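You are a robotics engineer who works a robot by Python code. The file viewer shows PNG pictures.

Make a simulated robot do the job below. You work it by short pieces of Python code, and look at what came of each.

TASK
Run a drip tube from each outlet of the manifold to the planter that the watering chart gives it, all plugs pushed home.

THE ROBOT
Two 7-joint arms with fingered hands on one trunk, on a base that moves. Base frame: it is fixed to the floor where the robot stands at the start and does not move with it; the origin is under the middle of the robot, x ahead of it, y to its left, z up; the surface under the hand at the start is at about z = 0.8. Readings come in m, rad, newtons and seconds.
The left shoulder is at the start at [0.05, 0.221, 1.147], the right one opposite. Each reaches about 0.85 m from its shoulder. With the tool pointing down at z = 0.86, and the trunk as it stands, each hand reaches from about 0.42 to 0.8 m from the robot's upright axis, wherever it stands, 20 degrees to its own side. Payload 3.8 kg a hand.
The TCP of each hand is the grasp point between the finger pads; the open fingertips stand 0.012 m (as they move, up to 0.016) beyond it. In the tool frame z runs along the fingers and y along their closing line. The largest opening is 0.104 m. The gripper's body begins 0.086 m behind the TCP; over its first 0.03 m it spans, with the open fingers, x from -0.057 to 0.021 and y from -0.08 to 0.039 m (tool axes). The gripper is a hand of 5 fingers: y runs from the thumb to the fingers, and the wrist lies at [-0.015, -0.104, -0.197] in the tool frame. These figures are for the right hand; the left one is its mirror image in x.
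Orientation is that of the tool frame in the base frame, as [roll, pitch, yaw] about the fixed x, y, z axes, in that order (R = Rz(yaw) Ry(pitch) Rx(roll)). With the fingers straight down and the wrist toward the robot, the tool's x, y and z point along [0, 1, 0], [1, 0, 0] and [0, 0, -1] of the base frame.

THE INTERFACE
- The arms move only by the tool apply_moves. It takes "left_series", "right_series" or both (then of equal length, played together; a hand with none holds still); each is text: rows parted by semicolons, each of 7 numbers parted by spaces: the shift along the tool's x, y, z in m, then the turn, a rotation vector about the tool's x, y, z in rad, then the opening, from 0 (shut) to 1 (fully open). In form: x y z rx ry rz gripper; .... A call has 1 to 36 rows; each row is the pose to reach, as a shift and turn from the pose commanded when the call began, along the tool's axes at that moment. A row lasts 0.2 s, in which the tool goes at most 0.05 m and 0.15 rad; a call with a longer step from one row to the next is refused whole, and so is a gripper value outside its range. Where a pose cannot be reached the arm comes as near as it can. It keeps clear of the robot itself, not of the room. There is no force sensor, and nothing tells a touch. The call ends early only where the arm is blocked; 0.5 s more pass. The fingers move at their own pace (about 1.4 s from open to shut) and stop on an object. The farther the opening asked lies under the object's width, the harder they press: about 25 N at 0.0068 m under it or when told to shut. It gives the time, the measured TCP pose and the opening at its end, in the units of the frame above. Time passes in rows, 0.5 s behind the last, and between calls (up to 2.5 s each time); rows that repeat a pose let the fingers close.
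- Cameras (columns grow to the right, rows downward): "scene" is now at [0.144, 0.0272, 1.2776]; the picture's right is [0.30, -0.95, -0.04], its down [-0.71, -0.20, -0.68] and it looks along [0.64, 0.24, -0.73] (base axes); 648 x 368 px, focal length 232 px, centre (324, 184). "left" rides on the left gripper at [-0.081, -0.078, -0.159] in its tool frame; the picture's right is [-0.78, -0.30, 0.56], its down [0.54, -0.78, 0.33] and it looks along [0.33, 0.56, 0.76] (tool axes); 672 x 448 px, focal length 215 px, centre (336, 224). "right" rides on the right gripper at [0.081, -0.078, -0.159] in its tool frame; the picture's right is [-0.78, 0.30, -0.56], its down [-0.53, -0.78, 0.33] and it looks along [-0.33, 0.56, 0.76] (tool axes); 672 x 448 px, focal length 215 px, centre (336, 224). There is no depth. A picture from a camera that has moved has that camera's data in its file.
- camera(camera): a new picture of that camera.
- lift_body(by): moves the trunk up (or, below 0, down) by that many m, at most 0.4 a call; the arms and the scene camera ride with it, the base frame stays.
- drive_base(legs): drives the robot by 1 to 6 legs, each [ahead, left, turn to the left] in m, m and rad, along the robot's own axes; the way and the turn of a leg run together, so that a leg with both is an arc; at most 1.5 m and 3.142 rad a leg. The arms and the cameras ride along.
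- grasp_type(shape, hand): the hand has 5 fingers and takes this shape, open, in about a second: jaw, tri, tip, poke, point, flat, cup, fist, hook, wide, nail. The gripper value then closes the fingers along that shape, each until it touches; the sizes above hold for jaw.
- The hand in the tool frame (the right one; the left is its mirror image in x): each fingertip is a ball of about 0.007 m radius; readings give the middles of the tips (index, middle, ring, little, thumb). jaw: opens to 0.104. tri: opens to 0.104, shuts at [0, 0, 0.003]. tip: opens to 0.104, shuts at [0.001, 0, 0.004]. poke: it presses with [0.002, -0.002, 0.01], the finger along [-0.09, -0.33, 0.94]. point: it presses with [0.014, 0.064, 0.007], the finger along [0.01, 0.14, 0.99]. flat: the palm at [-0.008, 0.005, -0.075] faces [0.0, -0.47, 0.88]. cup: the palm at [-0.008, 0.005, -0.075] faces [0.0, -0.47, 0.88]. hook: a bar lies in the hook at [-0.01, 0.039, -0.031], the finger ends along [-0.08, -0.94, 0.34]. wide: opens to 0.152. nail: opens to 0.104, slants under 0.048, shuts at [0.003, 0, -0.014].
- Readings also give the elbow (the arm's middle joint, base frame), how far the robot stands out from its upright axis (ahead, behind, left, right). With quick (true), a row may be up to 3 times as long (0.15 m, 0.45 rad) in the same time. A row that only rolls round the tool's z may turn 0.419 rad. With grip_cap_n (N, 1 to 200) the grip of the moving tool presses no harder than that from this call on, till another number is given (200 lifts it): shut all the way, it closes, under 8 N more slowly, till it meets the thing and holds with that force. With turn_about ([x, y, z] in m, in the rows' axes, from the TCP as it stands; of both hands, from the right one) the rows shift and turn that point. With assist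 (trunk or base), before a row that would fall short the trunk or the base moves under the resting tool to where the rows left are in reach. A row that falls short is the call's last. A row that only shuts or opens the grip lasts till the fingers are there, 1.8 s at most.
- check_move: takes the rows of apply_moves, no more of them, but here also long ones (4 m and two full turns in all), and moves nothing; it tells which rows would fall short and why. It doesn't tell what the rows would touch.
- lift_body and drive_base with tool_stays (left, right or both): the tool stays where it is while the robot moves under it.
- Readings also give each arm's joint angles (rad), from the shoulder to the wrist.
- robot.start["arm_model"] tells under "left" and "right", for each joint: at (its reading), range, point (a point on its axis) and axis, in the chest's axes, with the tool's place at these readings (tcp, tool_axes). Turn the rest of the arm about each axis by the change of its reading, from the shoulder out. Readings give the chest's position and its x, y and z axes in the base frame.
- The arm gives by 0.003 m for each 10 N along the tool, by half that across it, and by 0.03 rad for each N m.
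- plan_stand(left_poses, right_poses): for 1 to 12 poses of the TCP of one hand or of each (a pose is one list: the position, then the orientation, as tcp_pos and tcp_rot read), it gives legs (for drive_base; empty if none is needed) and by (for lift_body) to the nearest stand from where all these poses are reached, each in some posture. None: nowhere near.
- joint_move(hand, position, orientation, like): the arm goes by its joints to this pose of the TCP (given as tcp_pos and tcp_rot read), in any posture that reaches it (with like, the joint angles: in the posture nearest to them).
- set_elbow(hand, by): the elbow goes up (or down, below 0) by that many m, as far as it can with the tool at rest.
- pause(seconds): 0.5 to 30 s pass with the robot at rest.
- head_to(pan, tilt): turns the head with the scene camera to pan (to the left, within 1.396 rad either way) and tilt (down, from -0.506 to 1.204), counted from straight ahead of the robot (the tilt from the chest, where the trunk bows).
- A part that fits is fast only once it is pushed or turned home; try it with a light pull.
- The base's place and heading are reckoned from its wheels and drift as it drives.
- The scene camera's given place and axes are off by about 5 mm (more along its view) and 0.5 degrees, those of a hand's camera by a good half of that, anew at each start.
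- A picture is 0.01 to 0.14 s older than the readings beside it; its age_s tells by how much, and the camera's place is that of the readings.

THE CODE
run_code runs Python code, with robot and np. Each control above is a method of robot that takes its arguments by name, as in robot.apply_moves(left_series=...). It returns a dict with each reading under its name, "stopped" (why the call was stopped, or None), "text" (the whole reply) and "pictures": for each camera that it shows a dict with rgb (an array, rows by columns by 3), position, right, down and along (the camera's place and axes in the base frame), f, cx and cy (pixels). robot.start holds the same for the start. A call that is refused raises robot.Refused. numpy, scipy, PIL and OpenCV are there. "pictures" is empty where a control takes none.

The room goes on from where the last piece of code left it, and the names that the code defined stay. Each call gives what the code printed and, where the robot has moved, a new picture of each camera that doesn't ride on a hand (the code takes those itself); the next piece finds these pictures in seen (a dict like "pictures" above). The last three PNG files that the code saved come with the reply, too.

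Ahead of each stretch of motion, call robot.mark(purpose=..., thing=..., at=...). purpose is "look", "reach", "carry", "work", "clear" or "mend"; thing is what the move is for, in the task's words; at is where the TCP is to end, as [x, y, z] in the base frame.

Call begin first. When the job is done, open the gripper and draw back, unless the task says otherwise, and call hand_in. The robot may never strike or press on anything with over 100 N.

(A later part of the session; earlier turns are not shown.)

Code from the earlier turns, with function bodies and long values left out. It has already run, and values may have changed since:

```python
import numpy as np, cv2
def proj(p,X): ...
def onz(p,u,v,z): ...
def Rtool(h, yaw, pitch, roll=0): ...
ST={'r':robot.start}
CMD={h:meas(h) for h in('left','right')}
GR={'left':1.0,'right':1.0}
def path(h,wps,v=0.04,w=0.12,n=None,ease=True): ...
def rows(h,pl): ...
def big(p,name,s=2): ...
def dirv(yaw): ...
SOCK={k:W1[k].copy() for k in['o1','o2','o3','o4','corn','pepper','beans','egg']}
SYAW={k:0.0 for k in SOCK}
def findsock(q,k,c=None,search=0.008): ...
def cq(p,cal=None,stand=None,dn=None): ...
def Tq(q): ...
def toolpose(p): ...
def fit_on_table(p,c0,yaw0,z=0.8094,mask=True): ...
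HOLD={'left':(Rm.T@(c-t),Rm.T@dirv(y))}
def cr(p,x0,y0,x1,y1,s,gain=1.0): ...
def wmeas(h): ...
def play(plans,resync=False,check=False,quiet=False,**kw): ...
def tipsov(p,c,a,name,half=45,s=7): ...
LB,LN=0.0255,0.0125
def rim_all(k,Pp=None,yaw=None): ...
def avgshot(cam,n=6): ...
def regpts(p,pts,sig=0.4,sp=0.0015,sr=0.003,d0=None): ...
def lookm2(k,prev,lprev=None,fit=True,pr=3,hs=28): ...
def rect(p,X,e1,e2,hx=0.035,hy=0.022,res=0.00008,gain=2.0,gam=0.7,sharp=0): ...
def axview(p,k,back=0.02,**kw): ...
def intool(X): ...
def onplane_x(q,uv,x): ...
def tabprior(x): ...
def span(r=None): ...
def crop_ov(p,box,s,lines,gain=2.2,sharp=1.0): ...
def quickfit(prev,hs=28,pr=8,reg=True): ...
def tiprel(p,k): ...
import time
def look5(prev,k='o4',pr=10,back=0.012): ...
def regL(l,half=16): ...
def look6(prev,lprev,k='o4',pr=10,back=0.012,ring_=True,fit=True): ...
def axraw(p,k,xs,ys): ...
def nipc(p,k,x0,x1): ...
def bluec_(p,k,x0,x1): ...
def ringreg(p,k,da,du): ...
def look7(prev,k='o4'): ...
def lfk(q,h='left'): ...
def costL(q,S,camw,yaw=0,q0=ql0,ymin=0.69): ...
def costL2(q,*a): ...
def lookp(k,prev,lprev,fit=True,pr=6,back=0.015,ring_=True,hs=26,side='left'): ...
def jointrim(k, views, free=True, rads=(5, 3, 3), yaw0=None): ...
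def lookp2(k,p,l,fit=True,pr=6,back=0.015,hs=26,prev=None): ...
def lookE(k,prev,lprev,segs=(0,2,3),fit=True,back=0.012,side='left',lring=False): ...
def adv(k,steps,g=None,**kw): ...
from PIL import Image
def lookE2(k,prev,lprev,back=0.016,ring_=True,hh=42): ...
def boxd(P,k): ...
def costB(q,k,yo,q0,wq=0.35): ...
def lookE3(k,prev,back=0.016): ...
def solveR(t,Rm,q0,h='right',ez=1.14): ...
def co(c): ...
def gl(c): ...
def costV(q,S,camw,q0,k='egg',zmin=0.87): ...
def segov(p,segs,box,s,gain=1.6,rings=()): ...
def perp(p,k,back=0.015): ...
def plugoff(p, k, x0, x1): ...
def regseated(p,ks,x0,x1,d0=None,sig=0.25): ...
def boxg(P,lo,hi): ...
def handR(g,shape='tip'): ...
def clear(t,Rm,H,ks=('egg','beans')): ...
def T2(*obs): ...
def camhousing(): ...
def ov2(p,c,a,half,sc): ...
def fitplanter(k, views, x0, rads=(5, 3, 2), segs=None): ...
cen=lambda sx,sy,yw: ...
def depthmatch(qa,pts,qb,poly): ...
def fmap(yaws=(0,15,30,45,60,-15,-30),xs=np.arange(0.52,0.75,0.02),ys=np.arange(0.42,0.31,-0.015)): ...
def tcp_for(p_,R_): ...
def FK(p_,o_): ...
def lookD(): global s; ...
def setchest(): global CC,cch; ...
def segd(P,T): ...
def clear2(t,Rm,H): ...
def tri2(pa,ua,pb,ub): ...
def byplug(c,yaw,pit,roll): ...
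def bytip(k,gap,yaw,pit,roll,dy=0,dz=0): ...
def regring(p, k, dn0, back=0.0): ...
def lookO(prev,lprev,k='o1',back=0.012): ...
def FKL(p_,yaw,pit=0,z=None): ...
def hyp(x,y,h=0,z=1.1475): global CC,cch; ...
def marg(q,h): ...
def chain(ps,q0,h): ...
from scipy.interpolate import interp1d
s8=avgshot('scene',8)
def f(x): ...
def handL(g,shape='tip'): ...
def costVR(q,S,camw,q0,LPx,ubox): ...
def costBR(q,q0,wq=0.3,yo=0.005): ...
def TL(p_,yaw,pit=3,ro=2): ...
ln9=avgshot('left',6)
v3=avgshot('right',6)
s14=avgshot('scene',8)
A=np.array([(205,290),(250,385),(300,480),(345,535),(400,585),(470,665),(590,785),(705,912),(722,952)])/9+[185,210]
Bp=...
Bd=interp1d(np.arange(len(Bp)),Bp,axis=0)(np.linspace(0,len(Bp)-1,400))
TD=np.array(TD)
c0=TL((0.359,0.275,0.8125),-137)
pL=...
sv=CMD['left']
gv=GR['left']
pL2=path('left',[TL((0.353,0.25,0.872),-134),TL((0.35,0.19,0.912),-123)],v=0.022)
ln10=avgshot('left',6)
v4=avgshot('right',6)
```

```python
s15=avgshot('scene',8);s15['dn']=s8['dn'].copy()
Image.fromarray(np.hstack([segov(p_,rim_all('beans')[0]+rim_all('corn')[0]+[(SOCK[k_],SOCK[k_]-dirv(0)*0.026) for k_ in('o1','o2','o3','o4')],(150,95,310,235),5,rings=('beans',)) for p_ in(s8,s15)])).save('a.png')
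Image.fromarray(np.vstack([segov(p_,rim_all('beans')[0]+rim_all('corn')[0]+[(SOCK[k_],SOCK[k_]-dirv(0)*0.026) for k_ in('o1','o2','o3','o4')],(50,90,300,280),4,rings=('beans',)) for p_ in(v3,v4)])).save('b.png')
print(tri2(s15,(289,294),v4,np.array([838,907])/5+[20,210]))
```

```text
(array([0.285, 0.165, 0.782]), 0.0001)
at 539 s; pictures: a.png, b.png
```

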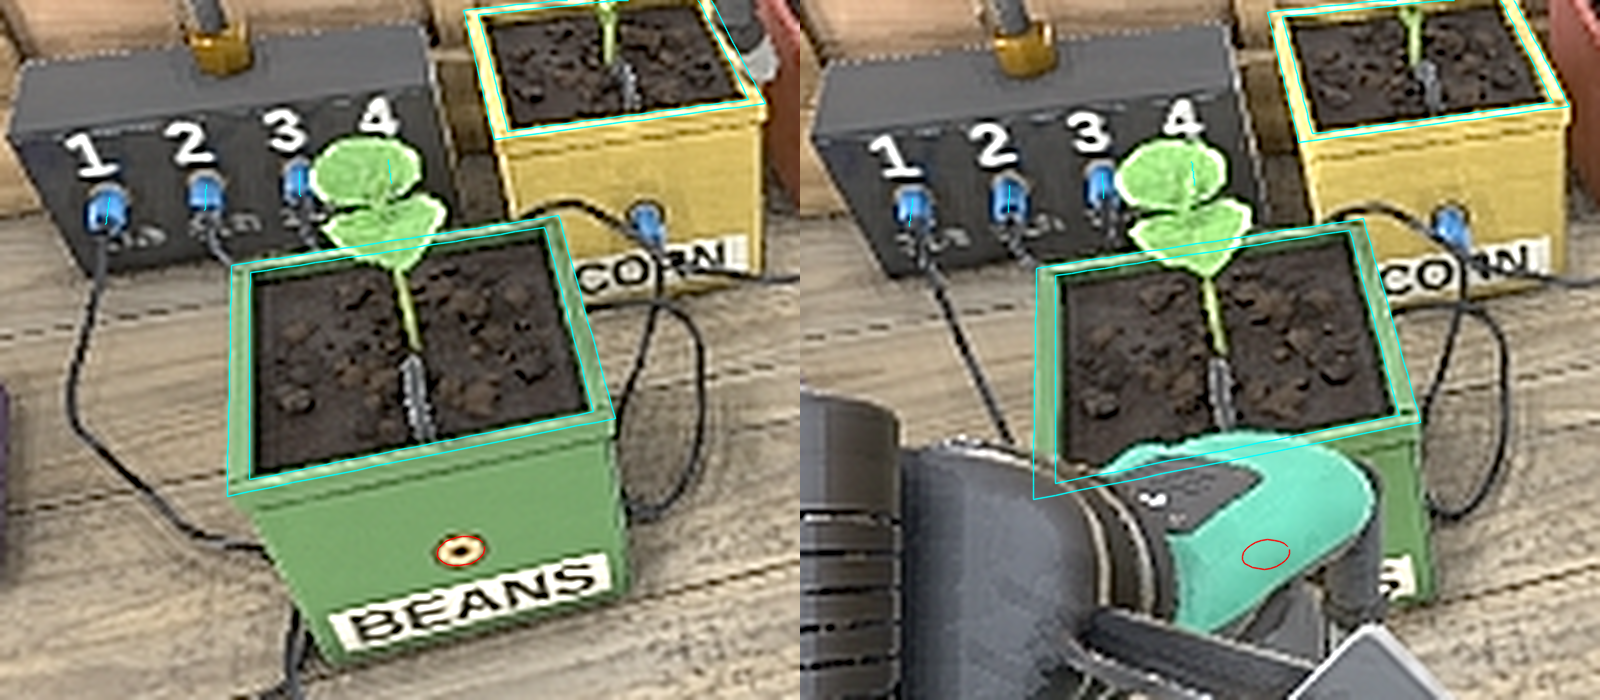

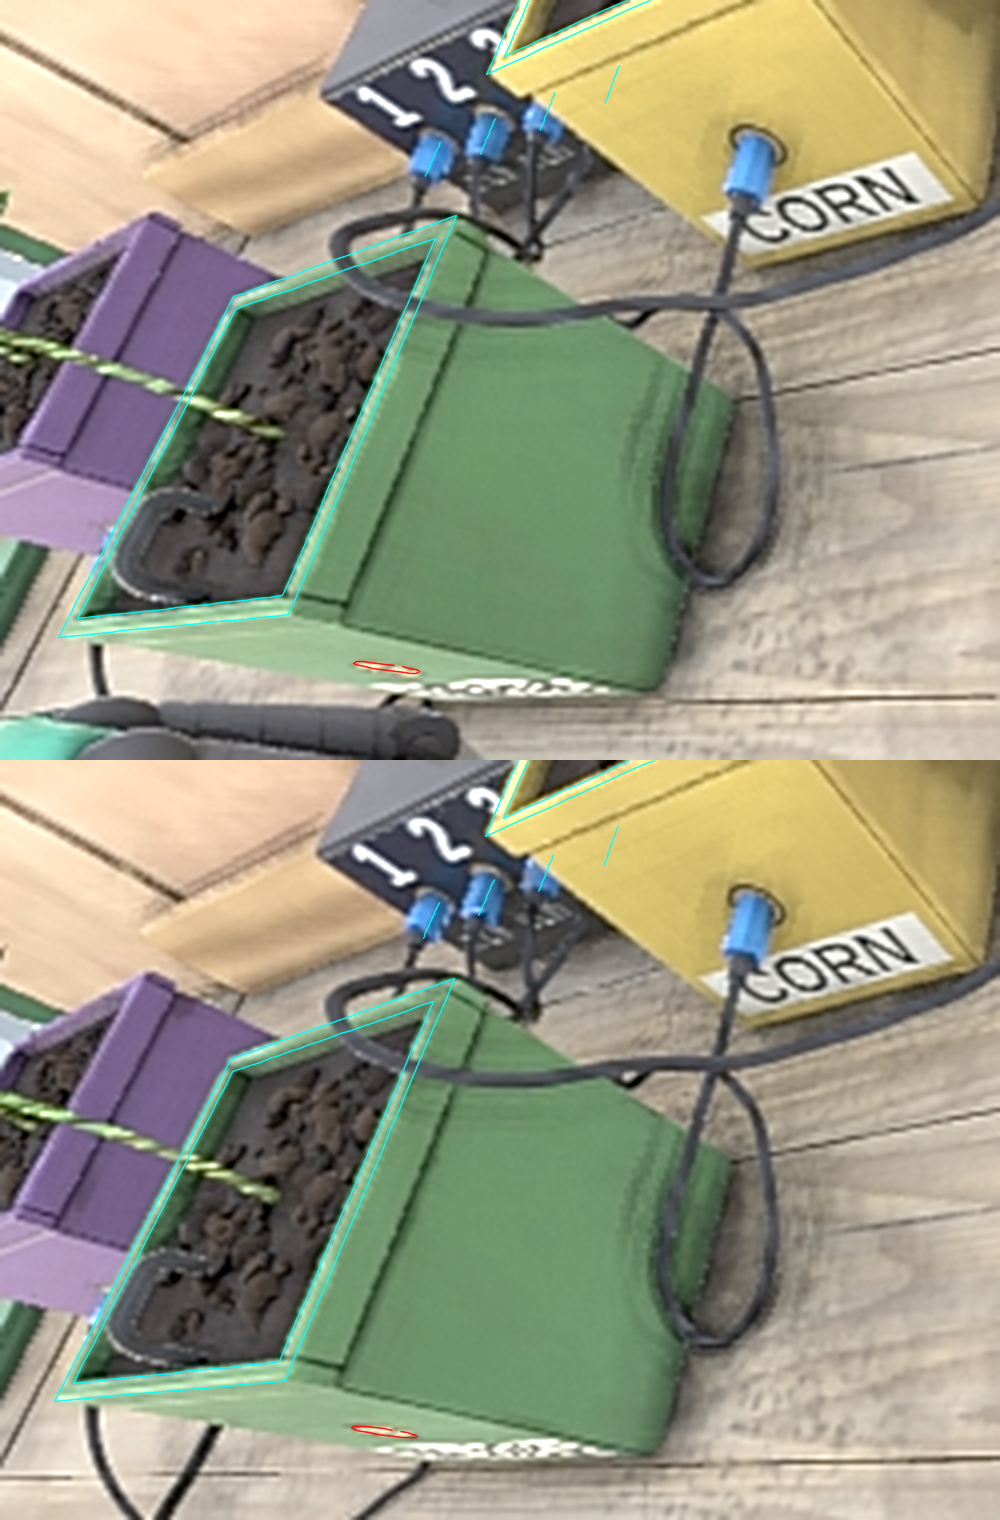

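```python
CMD['left']=(wmeas('left')[0],CMD['left'][1])
WP=[TL((0.366,0.222,0.94),-120),TL((0.374,0.226,0.967),-105),TL((0.408,0.206,0.967),-68),TL((0.408,0.21,0.938),-68),TL((0.404,0.228,0.89),-69),TL((0.40,0.238,0.814),-70)]
pL=path('left',WP,v=0.022,w=0.12);print(len(pL),[clear(p_,R_,handL(0,'tri'),ks=('beans',))['beans'][0] for p_,R_,g_ in pL])
print([round(float(np.linalg.norm(p_+[0,0,0.008]-[0.459,0.289,min(p_[2],0.908)])),3) for p_,R_,g_ in pL])
robot.mark(purpose='mend',thing='last tube, lay its end on the table and keep hold',at=WP[-1][0].tolist())
play({'left':pL},check=True)
time.sleep(3.5)
ln11=avgshot('left',2);ln11=avgshot('left',6);ln11['dn']=np.zeros(6);big(ln11,'b.png')
v5=avgshot('right',6);v5['dn']=np.zeros(6);Image.fromarray(cr(v5,20,210,340,430,4,1.6)).save('a.png')
```

```text
19 [71, 69, 70, 75, 79, 74, 69, 62, 55, 51, 48, 36, 26, 17, 14, 13, 14, 15, 15]
[0.135, 0.126, 0.121, 0.124, 0.125, 0.122, 0.12, 0.118, 0.118, 0.118, 0.116, 0.102, 0.091, 0.084, 0.081, 0.08, 0.078, 0.078, 0.078]
left 19 rows; err mm [-7.9 -4.7 -0.7] deg [-0.1   0.17  0.3 ]
left t 543.5 stopped None pos [0.3943 0.2365 0.8133] gap 0.0001 elbow [0.3133, 0.5172, 1.1491] q [1.813, 0.396, -2.075, 2.145, -2.354, 1.506, -0.846]
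   tips [[-0.0078, -0.0011, 0.0034], [0.0106, -0.0011, 0.003], [0.0263, -0.0045, -0.0658], [0.0371, -0.0056, -0.0706], [0.0011, -0.0036, 0.0015]] chest [-0.007, 0.2091, 1.1441] base [-0.0152, 0.2108, -0.006]
at 544 s; pictures: scene, b.png, a.png
```

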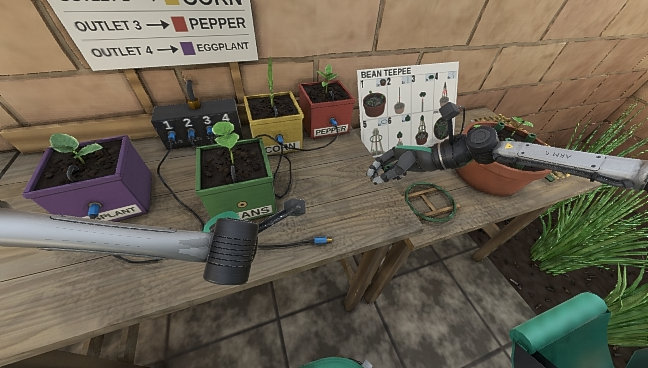

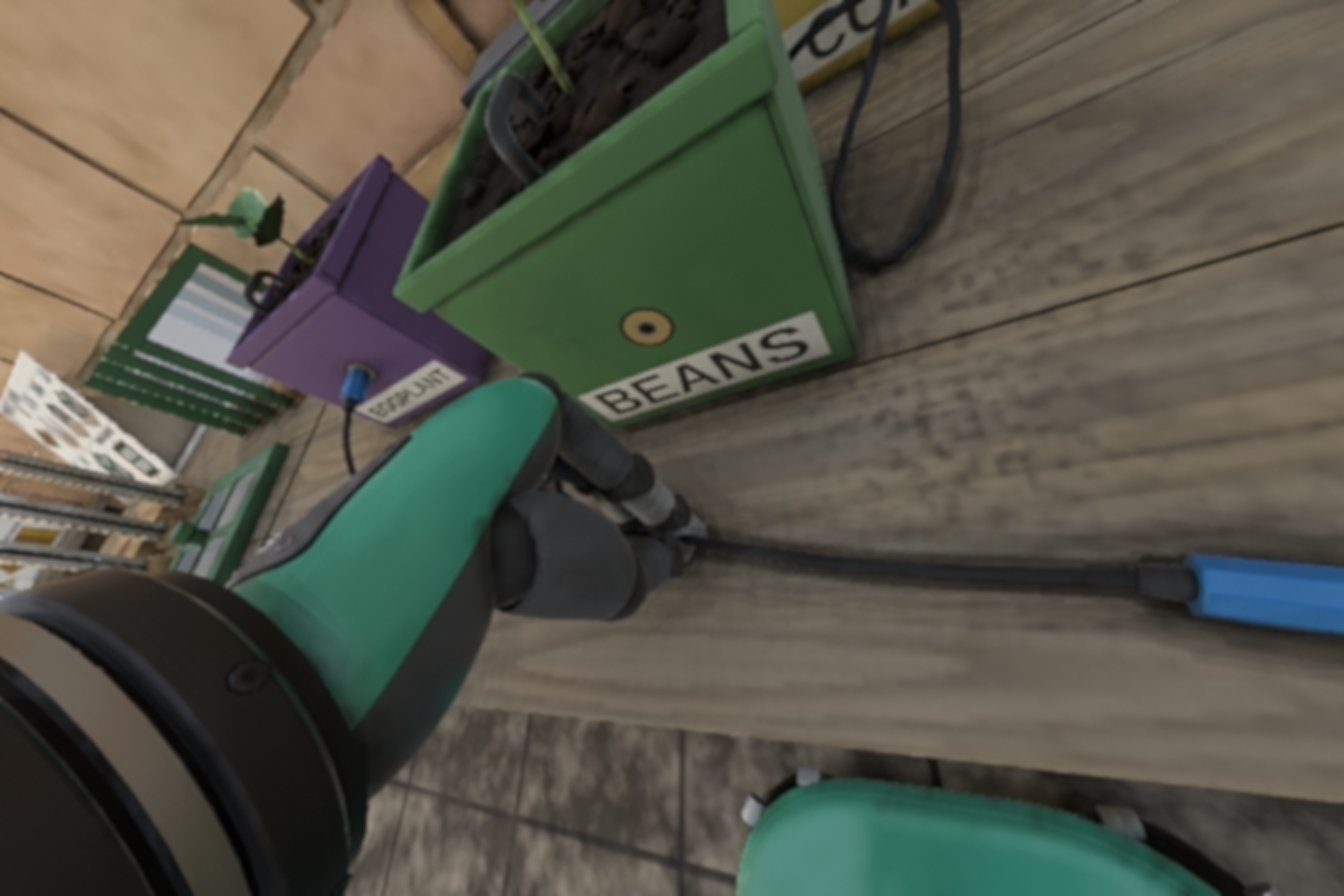

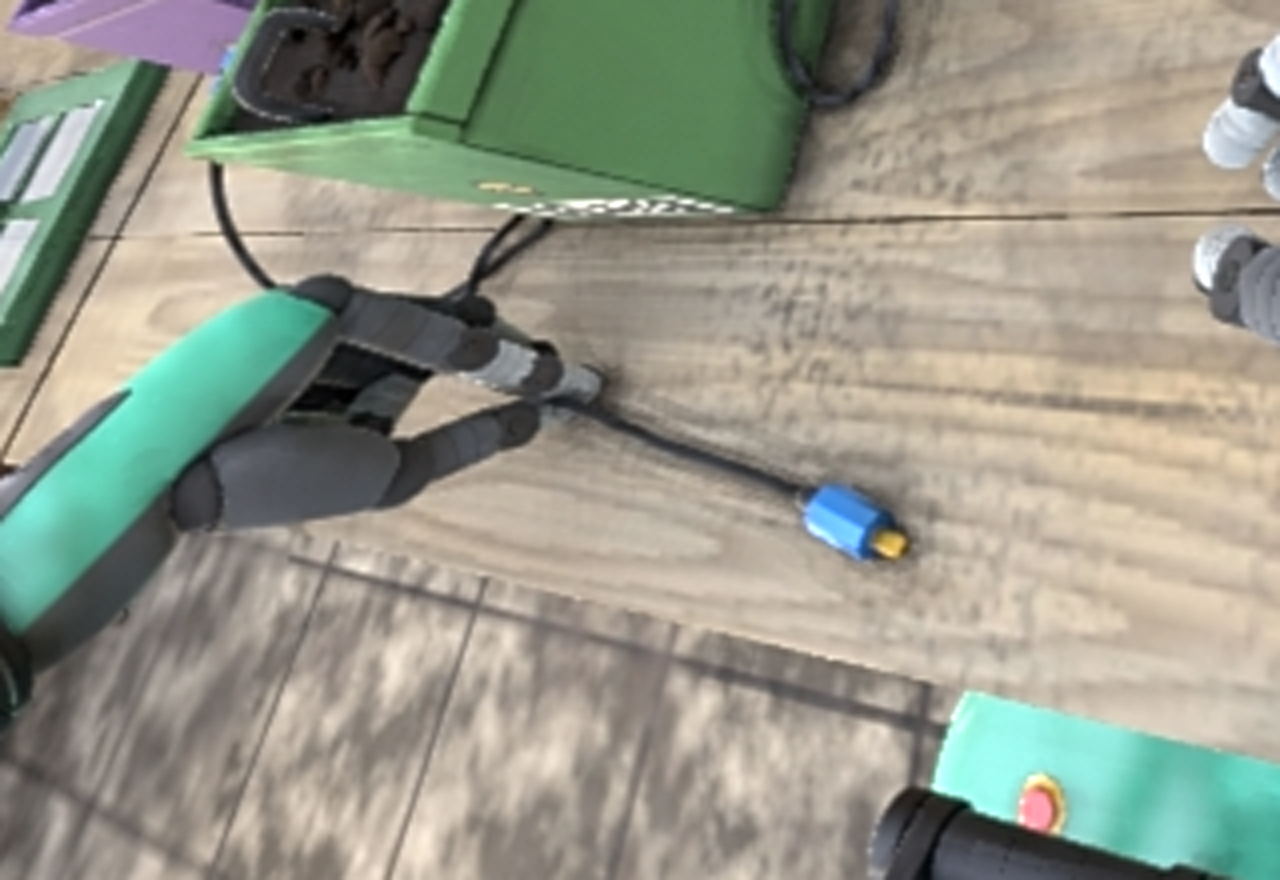

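```python
o=findsock(cq(ln11),'beans');print(o[0]-proj(cq(ln11),SOCK['beans']),o[1]);regpts(ln11,[(SOCK['beans'],o[0])],sig=0.3,sp=0.0006,sr=0.002)
t,Rm=toolpose(ln11);tp=np.array(ST['r']['left_fingertips']);print(t.round(4),wmeas('left')[0].round(4),[(t+Rm@tp[i]).round(4) for i in(0,1,4)])
print(onz(cq(v5),20+845/4,210+522/4,0.8082).round(4))
CMD['left']=(wmeas('left')[0],CMD['left'][1])
b1=TL((0.408,0.197,0.8135),-62,3,7)
pa=path('left',[b1],v=0.016)
sv=CMD['left'];CMD['left']=b1;GR['left']=0.075
pb=path('left',[TL((0.408,0.15,0.8125),-73,3,6),TL((0.405,0.092,0.8125),-85,3,3)],v=0.02);CMD['left']=sv;GR['left']=0.0
pL=pa+[b1+(0.075,)]+pb
print(len(pL),[clear(p_,R_,handL(g_,'tri'),ks=('beans',))['beans'][0] for p_,R_,g_ in pL])
print(robot.check_move(left_series=rows('left',pL))['text'][:300])
```

```text
[0.98372062 1.43117392] 0.8972958326339722
dn [-0.5 -0.7 -0.2  1.4 -1.  -0.2] [-0.1  -0.14]
[0.3925 0.2334 0.8134] [0.3921 0.2333 0.8133] [array([0.3944, 0.2256, 0.8104]), array([0.388 , 0.2428, 0.8098]), array([0.3888, 0.2331, 0.8118])]
[0.361  0.0743 0.8082]
14 [22, 20, 16, 14, 13, 12, 11, 11, 10, 10, 17, 29, 31, 30]
every row is in reach
left fingertips at the last pose, as now bent (base frame): [[0.408, 0.087, 0.811], [0.407, 0.105, 0.81], [0.399, 0.124, 0.878], [0.397, 0.135, 0.882], [0.405, 0.097, 0.811]]
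at 544 s; pictures: scene
```

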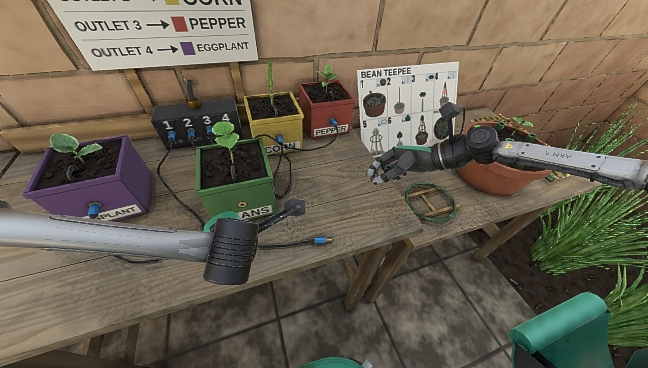

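```python
robot.mark(purpose='reach',thing='free plug of the last tube, sliding along the tube',at=pL[-1][0].tolist())
play({'left':pL})
time.sleep(3.5)
ln12=avgshot('left',2);ln12=avgshot('left',8);ln12['dn']=ln11['dn'].copy();big(ln12,'b.png')
v6=avgshot('right',6);v6['dn']=np.zeros(6);Image.fromarray(cr(v6,60,210,380,430,4,1.6)).save('a.png')
```

```text
left 14 rows; err mm [ 1.7 -0.8  0.1] deg [-0.03 -0.13 -0.16]
left t 547.8 stopped None pos [0.4083 0.0944 0.8126] gap 0.0074 elbow [0.3254, 0.411, 1.1374] q [1.758, 0.031, -1.99, 1.803, -2.327, 1.395, -1.051]
   tips [[-0.0087, 0.0104, 0.0036], [0.0089, 0.0106, 0.004], [0.0248, -0.0066, -0.0543], [0.0368, -0.0075, -0.0626], [-0.0003, -0.0119, 0.0034]] chest [-0.0069, 0.209, 1.1441] base [-0.0152, 0.2108, -0.006]
at 548 s; pictures: scene, b.png, a.png
```

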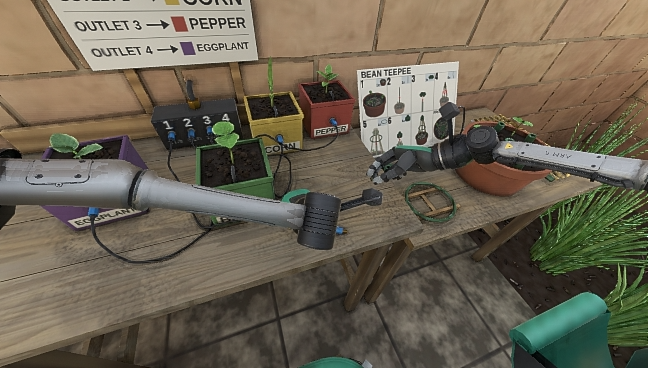

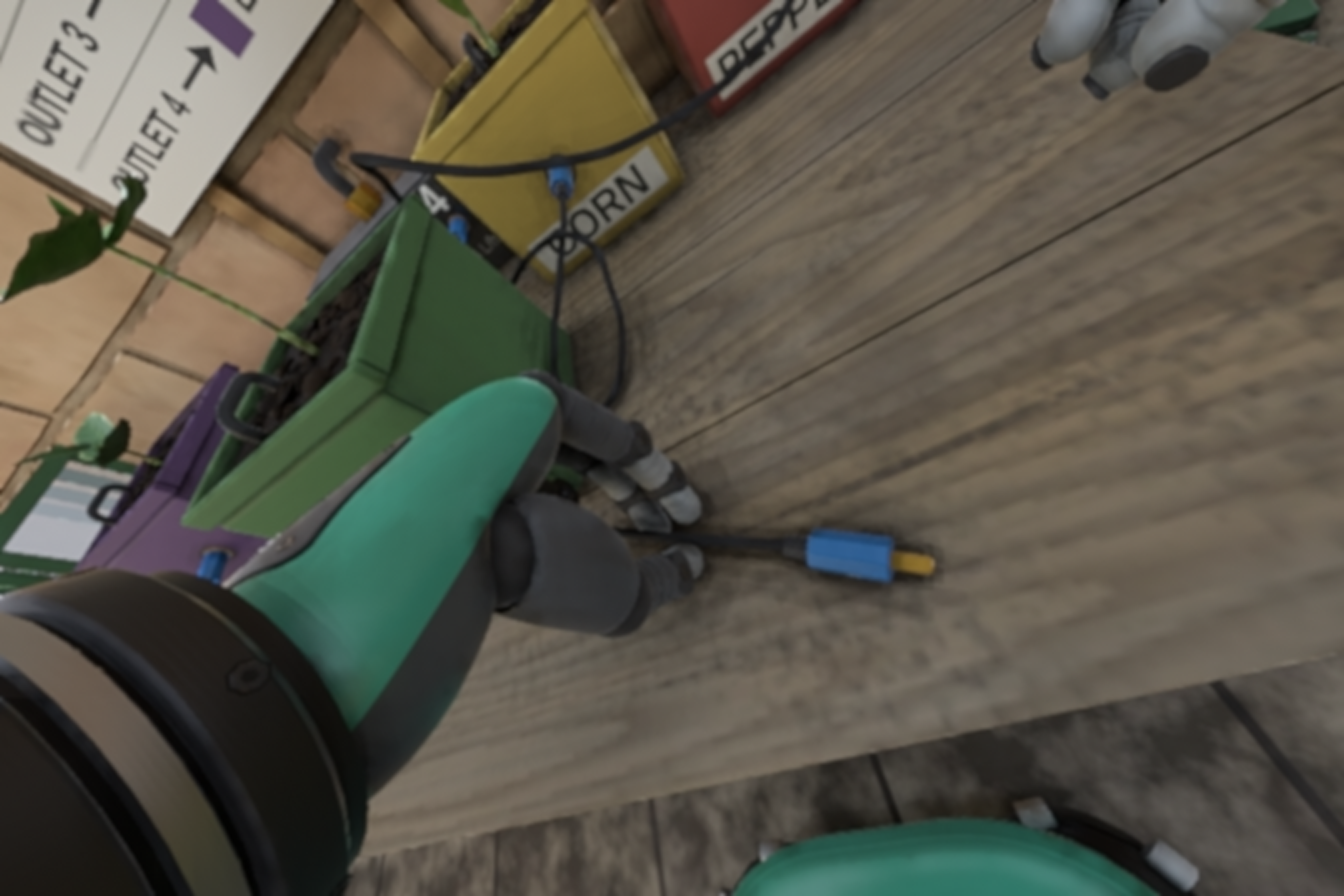

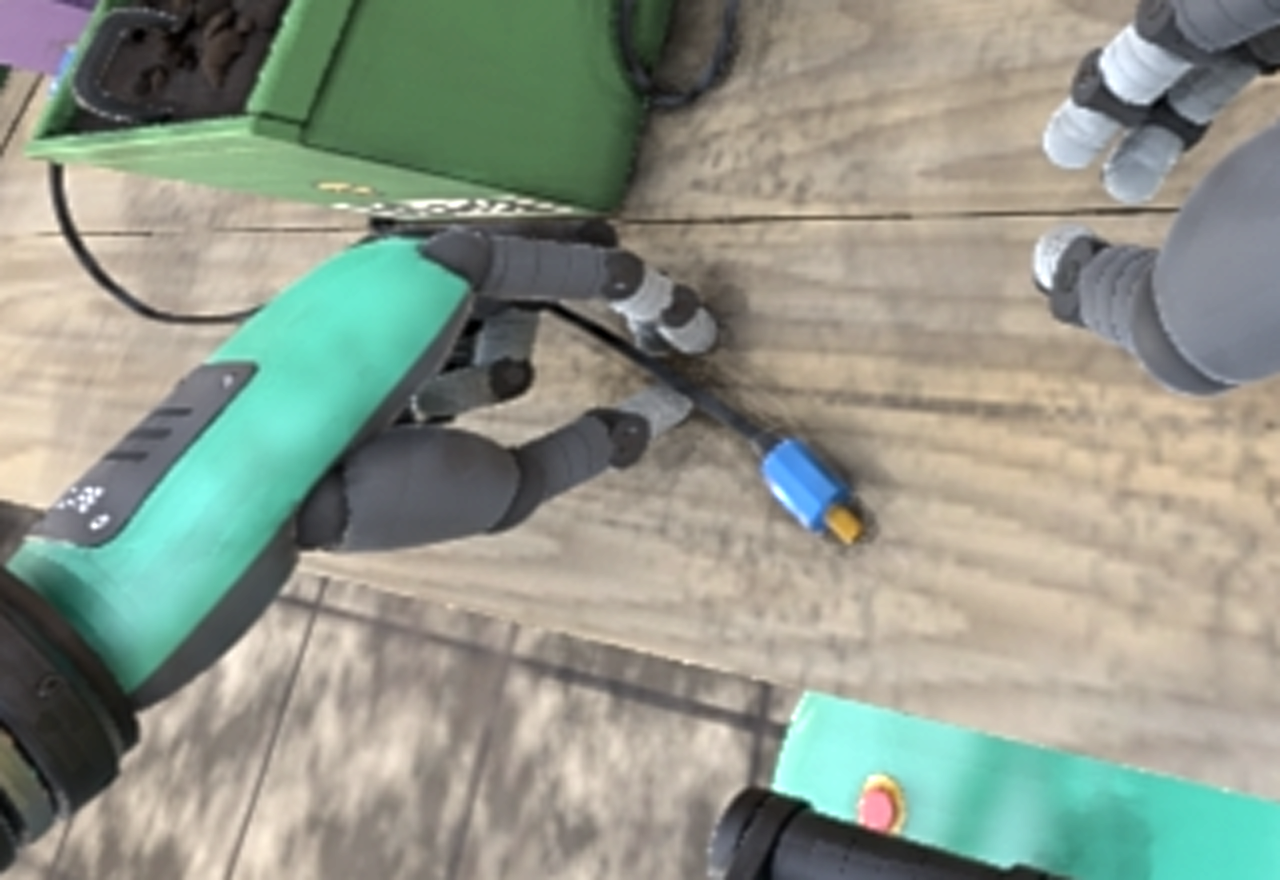

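```python
c=onz(cq(ln12),850/2,556/2,0.8082);nn=onz(cq(ln12),930/2,566/2,0.8082);y0=np.degrees(np.arctan2(*(nn-c)[1::-1]))
cD1,yD1,cost=fit_on_table(ln12,c,y0,z=0.8082);print(cD1.round(4),round(yD1,1),round(cost,1))
tipsov(ln12,cD1,dirv(yD1),'a.png',half=90,s=4)
t,Rm=toolpose(ln12);tp=np.array(ST['r']['left_fingertips']);print(t.round(4),wmeas('left')[0].round(4),CMD['left'][0].round(4),[(t+Rm@tp[i]).round(4) for i in(0,1,4)])
print('hand rel. to plug axis (along,left)',((t-cD1)@dirv(yD1)).round(4),((t-cD1)@dirv(yD1+90)).round(4))
print(onz(cq(v6),60+808/4,210+484/4,0.8082).round(4))
```

```text
[0.3763 0.0286 0.8082] -120.0 16.5
crop origin [346 188]
[0.4084 0.0917 0.8138] [0.4067 0.0912 0.8126] [0.405  0.092  0.8125] [array([0.4197, 0.0838, 0.8113]), array([0.4184, 0.1013, 0.8099]), array([0.3968, 0.0902, 0.8098])]
hand rel. to plug axis (along,left) -0.0707 -0.0037
[0.3763 0.0273 0.8082]
at 548 s; pictures: a.png
```

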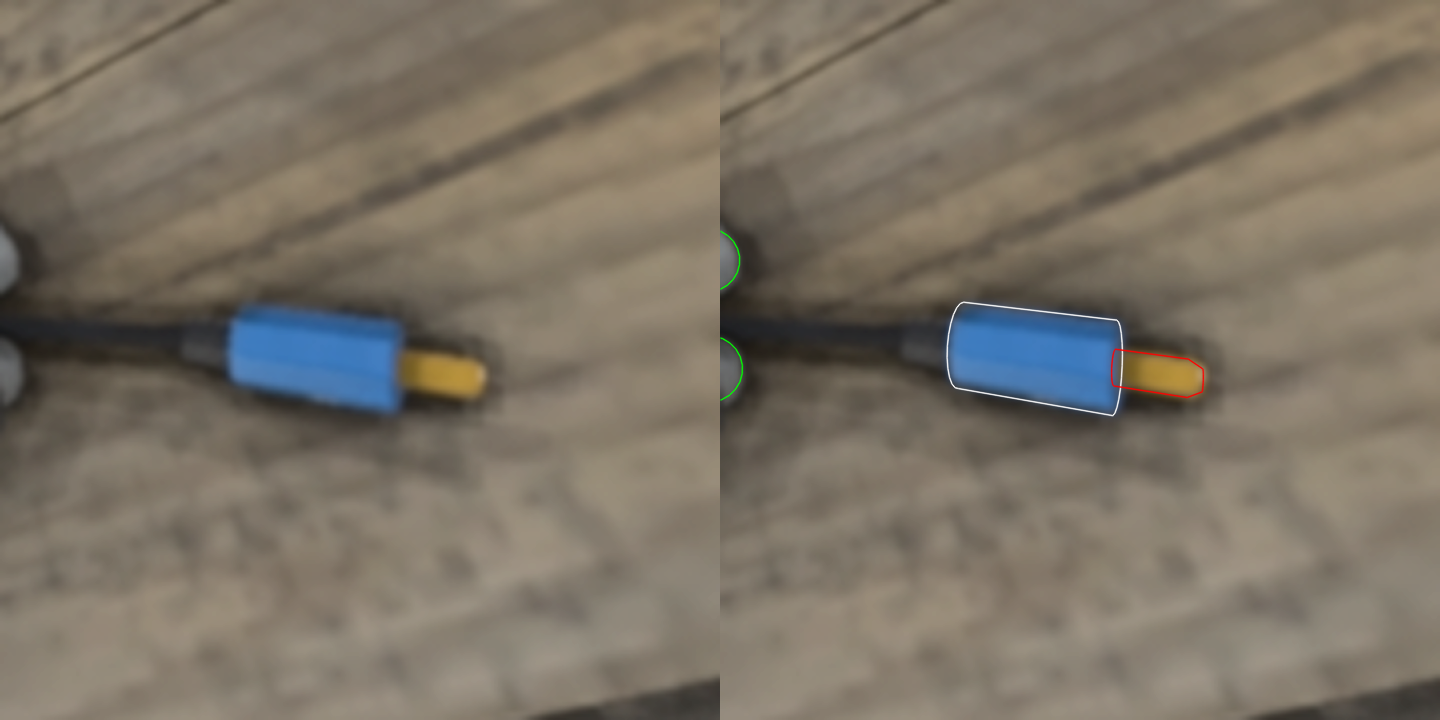

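```python
pL=path('left',[TL((0.405,0.048,0.8118),-98,3,2)],v=0.018)
play({'left':pL},check=True)
time.sleep(3.5)
def lookL(prev,c,y,half=60,s=6):
    p=avgshot('left',2);p=avgshot('left',8);p['dn']=prev['dn'].copy();t,Rm=toolpose(p);tp=np.array(ST['r']['left_fingertips'])
    if c is None:
        f=p['rgb'].astype('f4');m=(f[...,2]-f[...,0]>35);m[:215]=0;m[340:]=0;m[:,:290]=0;m[:,480:]=0;vv,uu=np.nonzero(m);c=onz(cq(p),uu.mean()+0.5,vv.mean()+0.5,0.8082)
    c,y,cost=fit_on_table(p,c,y,z=0.8082);tipsov(p,c,dirv(y),'a.png',half=half,s=s)
    print('plug',c.round(4),round(y,1),round(cost,1),'tcp',t.round(4),'cmd',CMD['left'][0].round(4),'hand rel (along,left)',((t-c)@dirv(y)*1000).round(1),((t-c)@dirv(y+90)*1000).round(1),'tips z',[(t+Rm@tp[i])[2].round(4) for i in(0,1,4)],'span',round(tp[0][1]-tp[4][1],4))
    return p,c,y
ln13,cD1,yD1=lookL(ln12,None,-108)
```

```text
left 5 rows; err mm [ 4.7 -0.8  0.2] deg [ 0.1   0.18 -0.01]
left t 549.3 stopped None pos [0.4111 0.0503 0.812 ] gap 0.0074 elbow [0.3231, 0.3919, 1.1367] q [1.758, -0.031, -1.983, 1.705, -2.321, 1.229, -1.251]
   tips [[-0.0087, 0.0104, 0.0036], [0.0089, 0.0106, 0.004], [0.0248, -0.0066, -0.0543], [0.0368, -0.0075, -0.0626], [0.0012, -0.0123, 0.003]] chest [-0.0074, 0.2094, 1.1441] base [-0.0152, 0.2109, -0.006]
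crop origin [317 197]
plug [0.3987 0.0211 0.8082] -108.7 18.8 tcp [0.4096 0.0476 0.8125] cmd [0.405  0.048  0.8118] hand rel (along,left) -28.6 1.9 tips z [np.float64(0.8097), np.float64(0.8084), np.float64(0.809)] span 0.0227
at 549 s; pictures: scene, a.png
```

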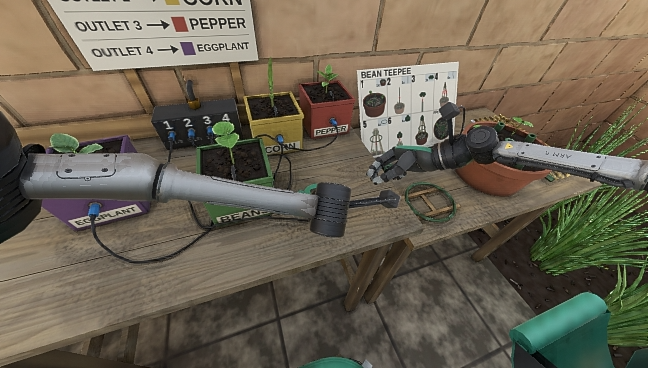

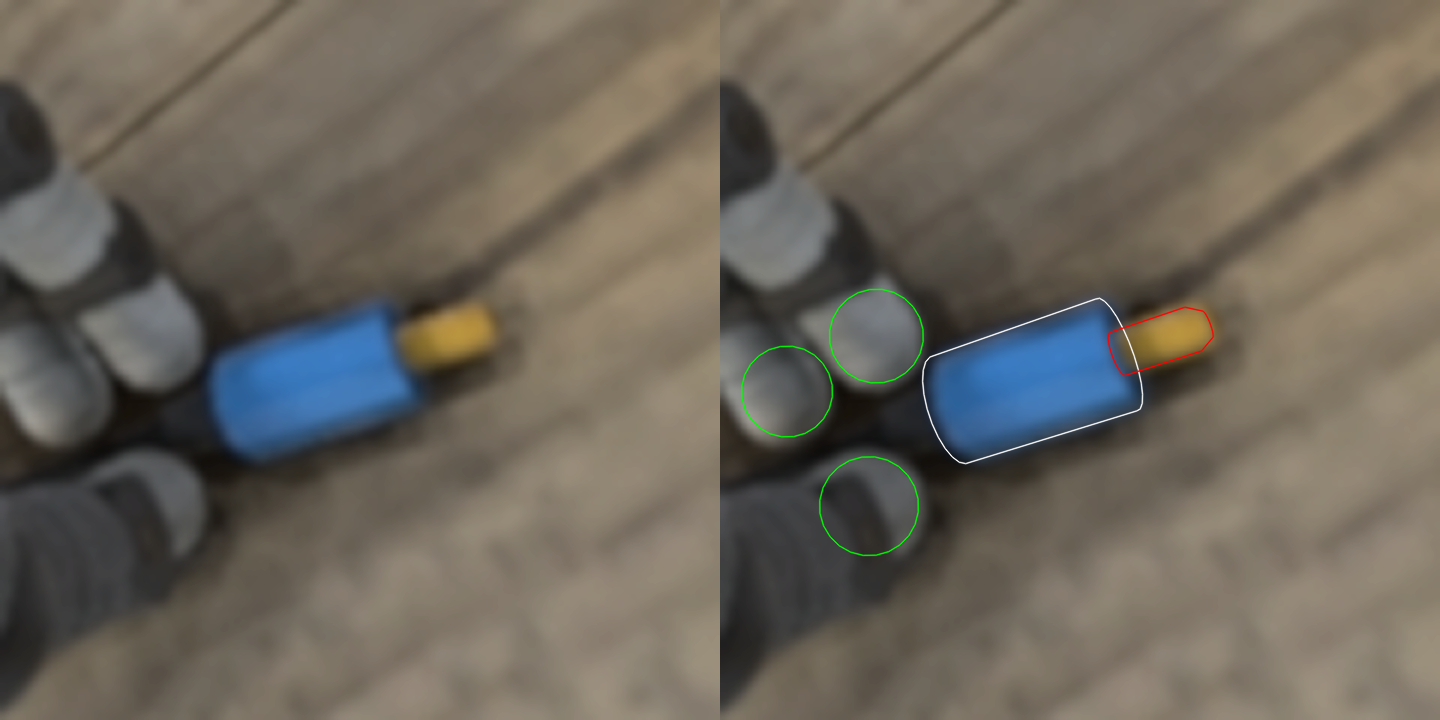

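```python
t,Rm=toolpose(ln13);dC=CMD['left'][0]-t
g1=TL((t+dC*0.6+0.003*dirv(-108)+0.0015*dirv(-198)),-105);g1[0][2]=0.8122
play({'left':[g1+(0.22,),g1+(0.22,)]},check=True)
time.sleep(3.5)
ln14,cD1,yD1=lookL(ln13,None,-108)
```

```text
left 2 rows; err mm [2.6 1.4 0. ] deg [0.2  0.03 0.18]
left t 550.2 stopped None pos [0.4085 0.05   0.8122] gap 0.0263 elbow [0.3237, 0.3991, 1.1434] q [1.772, -0.002, -1.995, 1.728, -2.337, 1.138, -1.339]
   tips [[-0.0086, 0.0179, 0.0041], [0.0092, 0.0183, 0.0045], [0.0248, -0.0066, -0.0543], [0.0368, -0.0075, -0.0626], [-0.0014, -0.0229, 0.0032]] chest [-0.007, 0.2089, 1.1441] base [-0.0152, 0.2108, -0.006]
crop origin [312 193]
plug [0.3983 0.0207 0.8082] -105.0 13.7 tcp [0.4083 0.0441 0.8126] cmd [0.4045 0.0454 0.8122] hand rel (along,left) -25.2 3.6 tips z [np.float64(0.8096), np.float64(0.8083), np.float64(0.8087)] span 0.0408
at 550 s; pictures: scene, a.png
```

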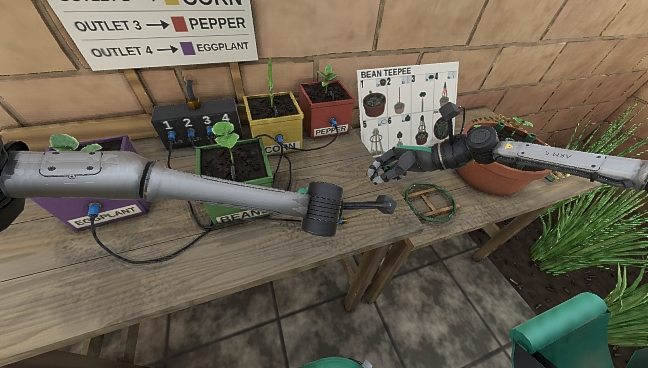

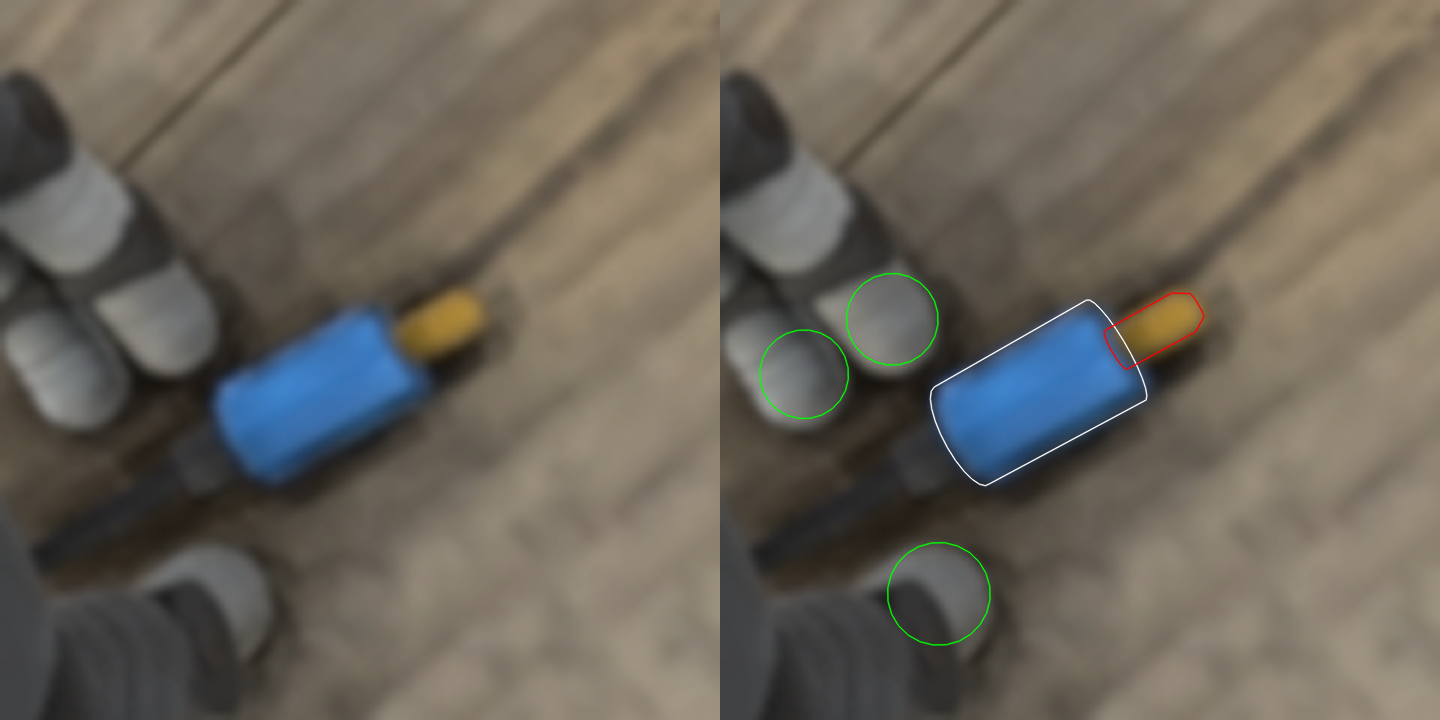

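```python
t,Rm=toolpose(ln14);dC=CMD['left'][0]-t
tg=cD1-0.001*dirv(yD1)+dC*0.6;tg[2]=0.8122
g2=TL(tg,-105)
play({'left':path('left',[g2+(0.22,)],v=0.012)},check=True)
time.sleep(3.5)
ln15,cD1,yD1=lookL(ln14,None,-105)
HOLD['left']=(np.array([-0.001,0.0,0.0025]),np.array([-0.9986,0,0.052]))
def byplugL(c,yaw,pit,roll):
    R_=Rtool('left',yaw,pit,roll);return (np.array(c)-R_@HOLD['left'][0],R_)
def bytipL(k,gap,yaw,pit,roll,dy=0,dz=0):
    R_=Rtool('left',yaw,pit,roll);return (SOCK[k]-dirv(SYAW[k])*gap+[0,dy,dz]-R_@(HOLD['left'][0]+HOLD['left'][1]*(LB/2+LN)),R_)
def carryL():
    return [byplugL([0.393,0.03,0.814],-92,3,2),byplugL([0.382,0.065,0.817],-70,4,1),byplugL([0.374,0.115,0.824],-46,5,0),byplugL([0.378,0.168,0.837],-23,7,-2),byplugL([0.398,0.206,0.854],-6,9,-4),bytipL('beans',0.010,1,11,-4,dz=0.001)]
pL=path('left',carryL(),v=0.026,w=0.135);print(len(pL),[clear(p_,R_,handL(0.13,'tri'),ks=('beans',))['beans'][0] for p_,R_,g_ in pL])
print(robot.check_move(left_series=rows('left',pL))['text'][:300])
```

```text
left 5 rows; err mm [0.9 0.1 2.1] deg [0.2  0.03 0.24]
left t 551.7 stopped None pos [0.3984 0.0258 0.8143] gap 0.0212 elbow [0.3222, 0.389, 1.1189] q [1.672, -0.044, -1.918, 1.669, -2.381, 1.213, -1.393]
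   tips [[-0.0086, 0.0179, 0.0041], [0.0092, 0.0183, 0.0045], [0.0248, -0.0066, -0.0543], [0.0368, -0.0075, -0.0626], [0.0, -0.0192, 0.0028]] chest [-0.0095, 0.2093, 1.1466] base [-0.0152, 0.2109, -0.006]
crop origin [288 205]
plug [0.3984 0.0216 0.8082] -103.5 18.8 tcp [0.4003 0.0219 0.8133] cmd [0.3962 0.0225 0.8122] hand rel (along,left) -0.7 1.8 tips z [np.float64(0.8102), np.float64(0.809), np.float64(0.8098)] span 0.0371
17 [73, 70, 67, 65, 66, 70, 59, 51, 47, 49, 51, 53, 55, 52, 44, 29, 20]
every row is in reach
left fingertips at the last pose, as now bent (base frame): [[0.439, 0.237, 0.861], [0.421, 0.237, 0.857], [0.394, 0.215, 0.914], [0.381, 0.215, 0.919], [0.43, 0.2, 0.863]]
at 552 s; pictures: scene, a.png
```

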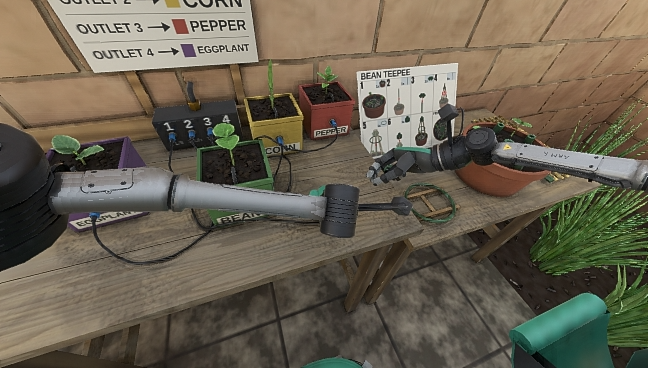

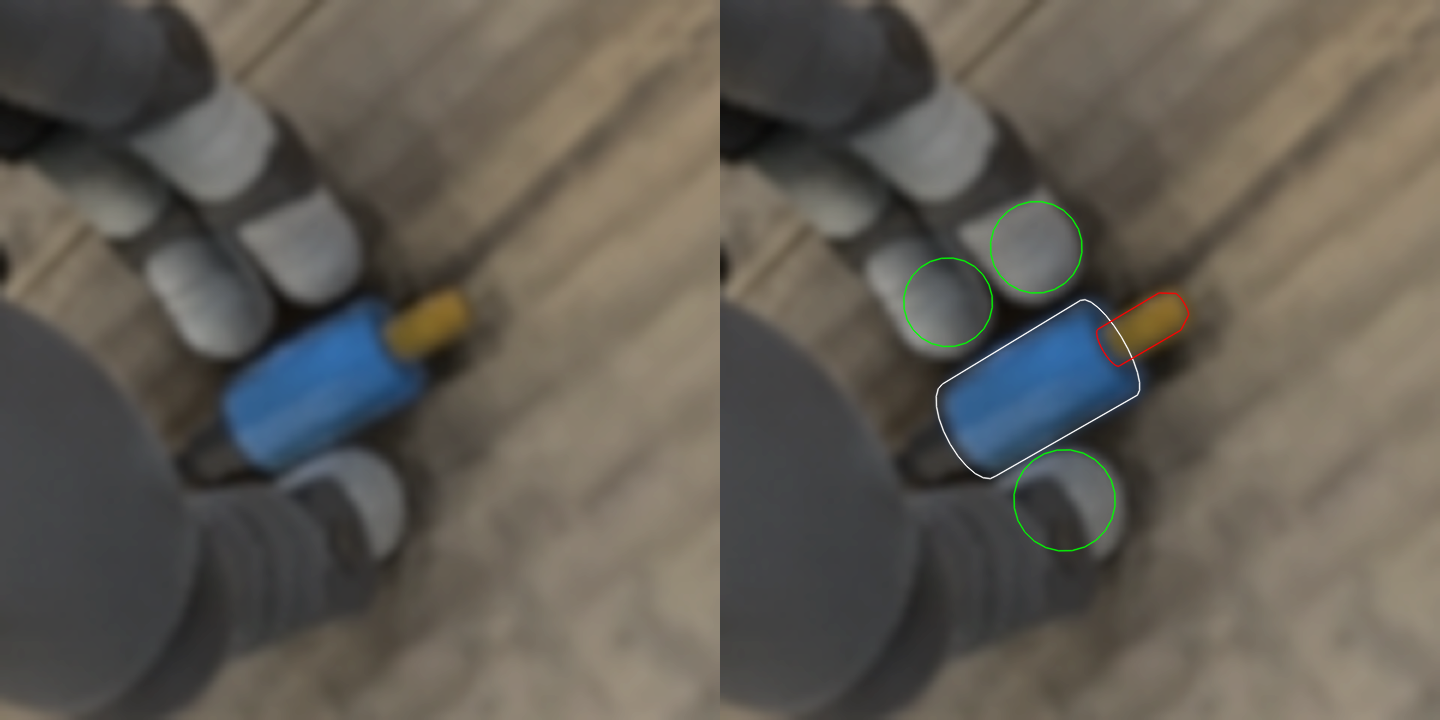

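```python
t,Rm=CMD['left'];Rg=Rtool('left',-104,3,2.5)
pin=t-0.0008*dirv(-104)-0.0012*dirv(-14)+[0,0,-0.0033]
play({'left':[(pin+[0,0,0.0012],Rg,0.17),(pin,Rg,0.17),(pin,Rg,0.0)]},check=True,grip_cap_n=4)
time.sleep(3.5)
ln16,cD1,yD1=lookL(ln15,cD1,-104)
v7=avgshot('right',6);v7['dn']=np.zeros(6);u=proj(cq(v7),cD1).astype(int);Image.fromarray(cr(v7,u[0]-50,u[1]-40,u[0]+40,u[1]+30,12,1.6)).save('b.png')
```

```text
left 3 rows; err mm [ 2.1 -0.   4.6] deg [-0.12  0.15 -0.05]
left t 553.3 stopped None pos [0.3986 0.0267 0.8135] gap 0.0108 elbow [0.3195, 0.3943, 1.1051] q [1.613, -0.024, -1.876, 1.677, -2.436, 1.257, -1.407]
   tips [[-0.0078, 0.0116, 0.0044], [0.0096, 0.0125, 0.0041], [0.0247, -0.0066, -0.0576], [0.0362, -0.0083, -0.0628], [0.0002, -0.0143, 0.0027]] chest [-0.0099, 0.2097, 1.1462] base [-0.0152, 0.2109, -0.006]
crop origin [289 207]
plug [0.3945 0.0215 0.8082] -103.7 16.7 tcp [0.3985 0.0218 0.8122] cmd [0.3953 0.0235 0.8089] hand rel (along,left) -1.3 3.8 tips z [np.float64(0.8088), np.float64(0.8082), np.float64(0.8089)] span 0.0259
at 553 s; pictures: scene, a.png, b.png
```

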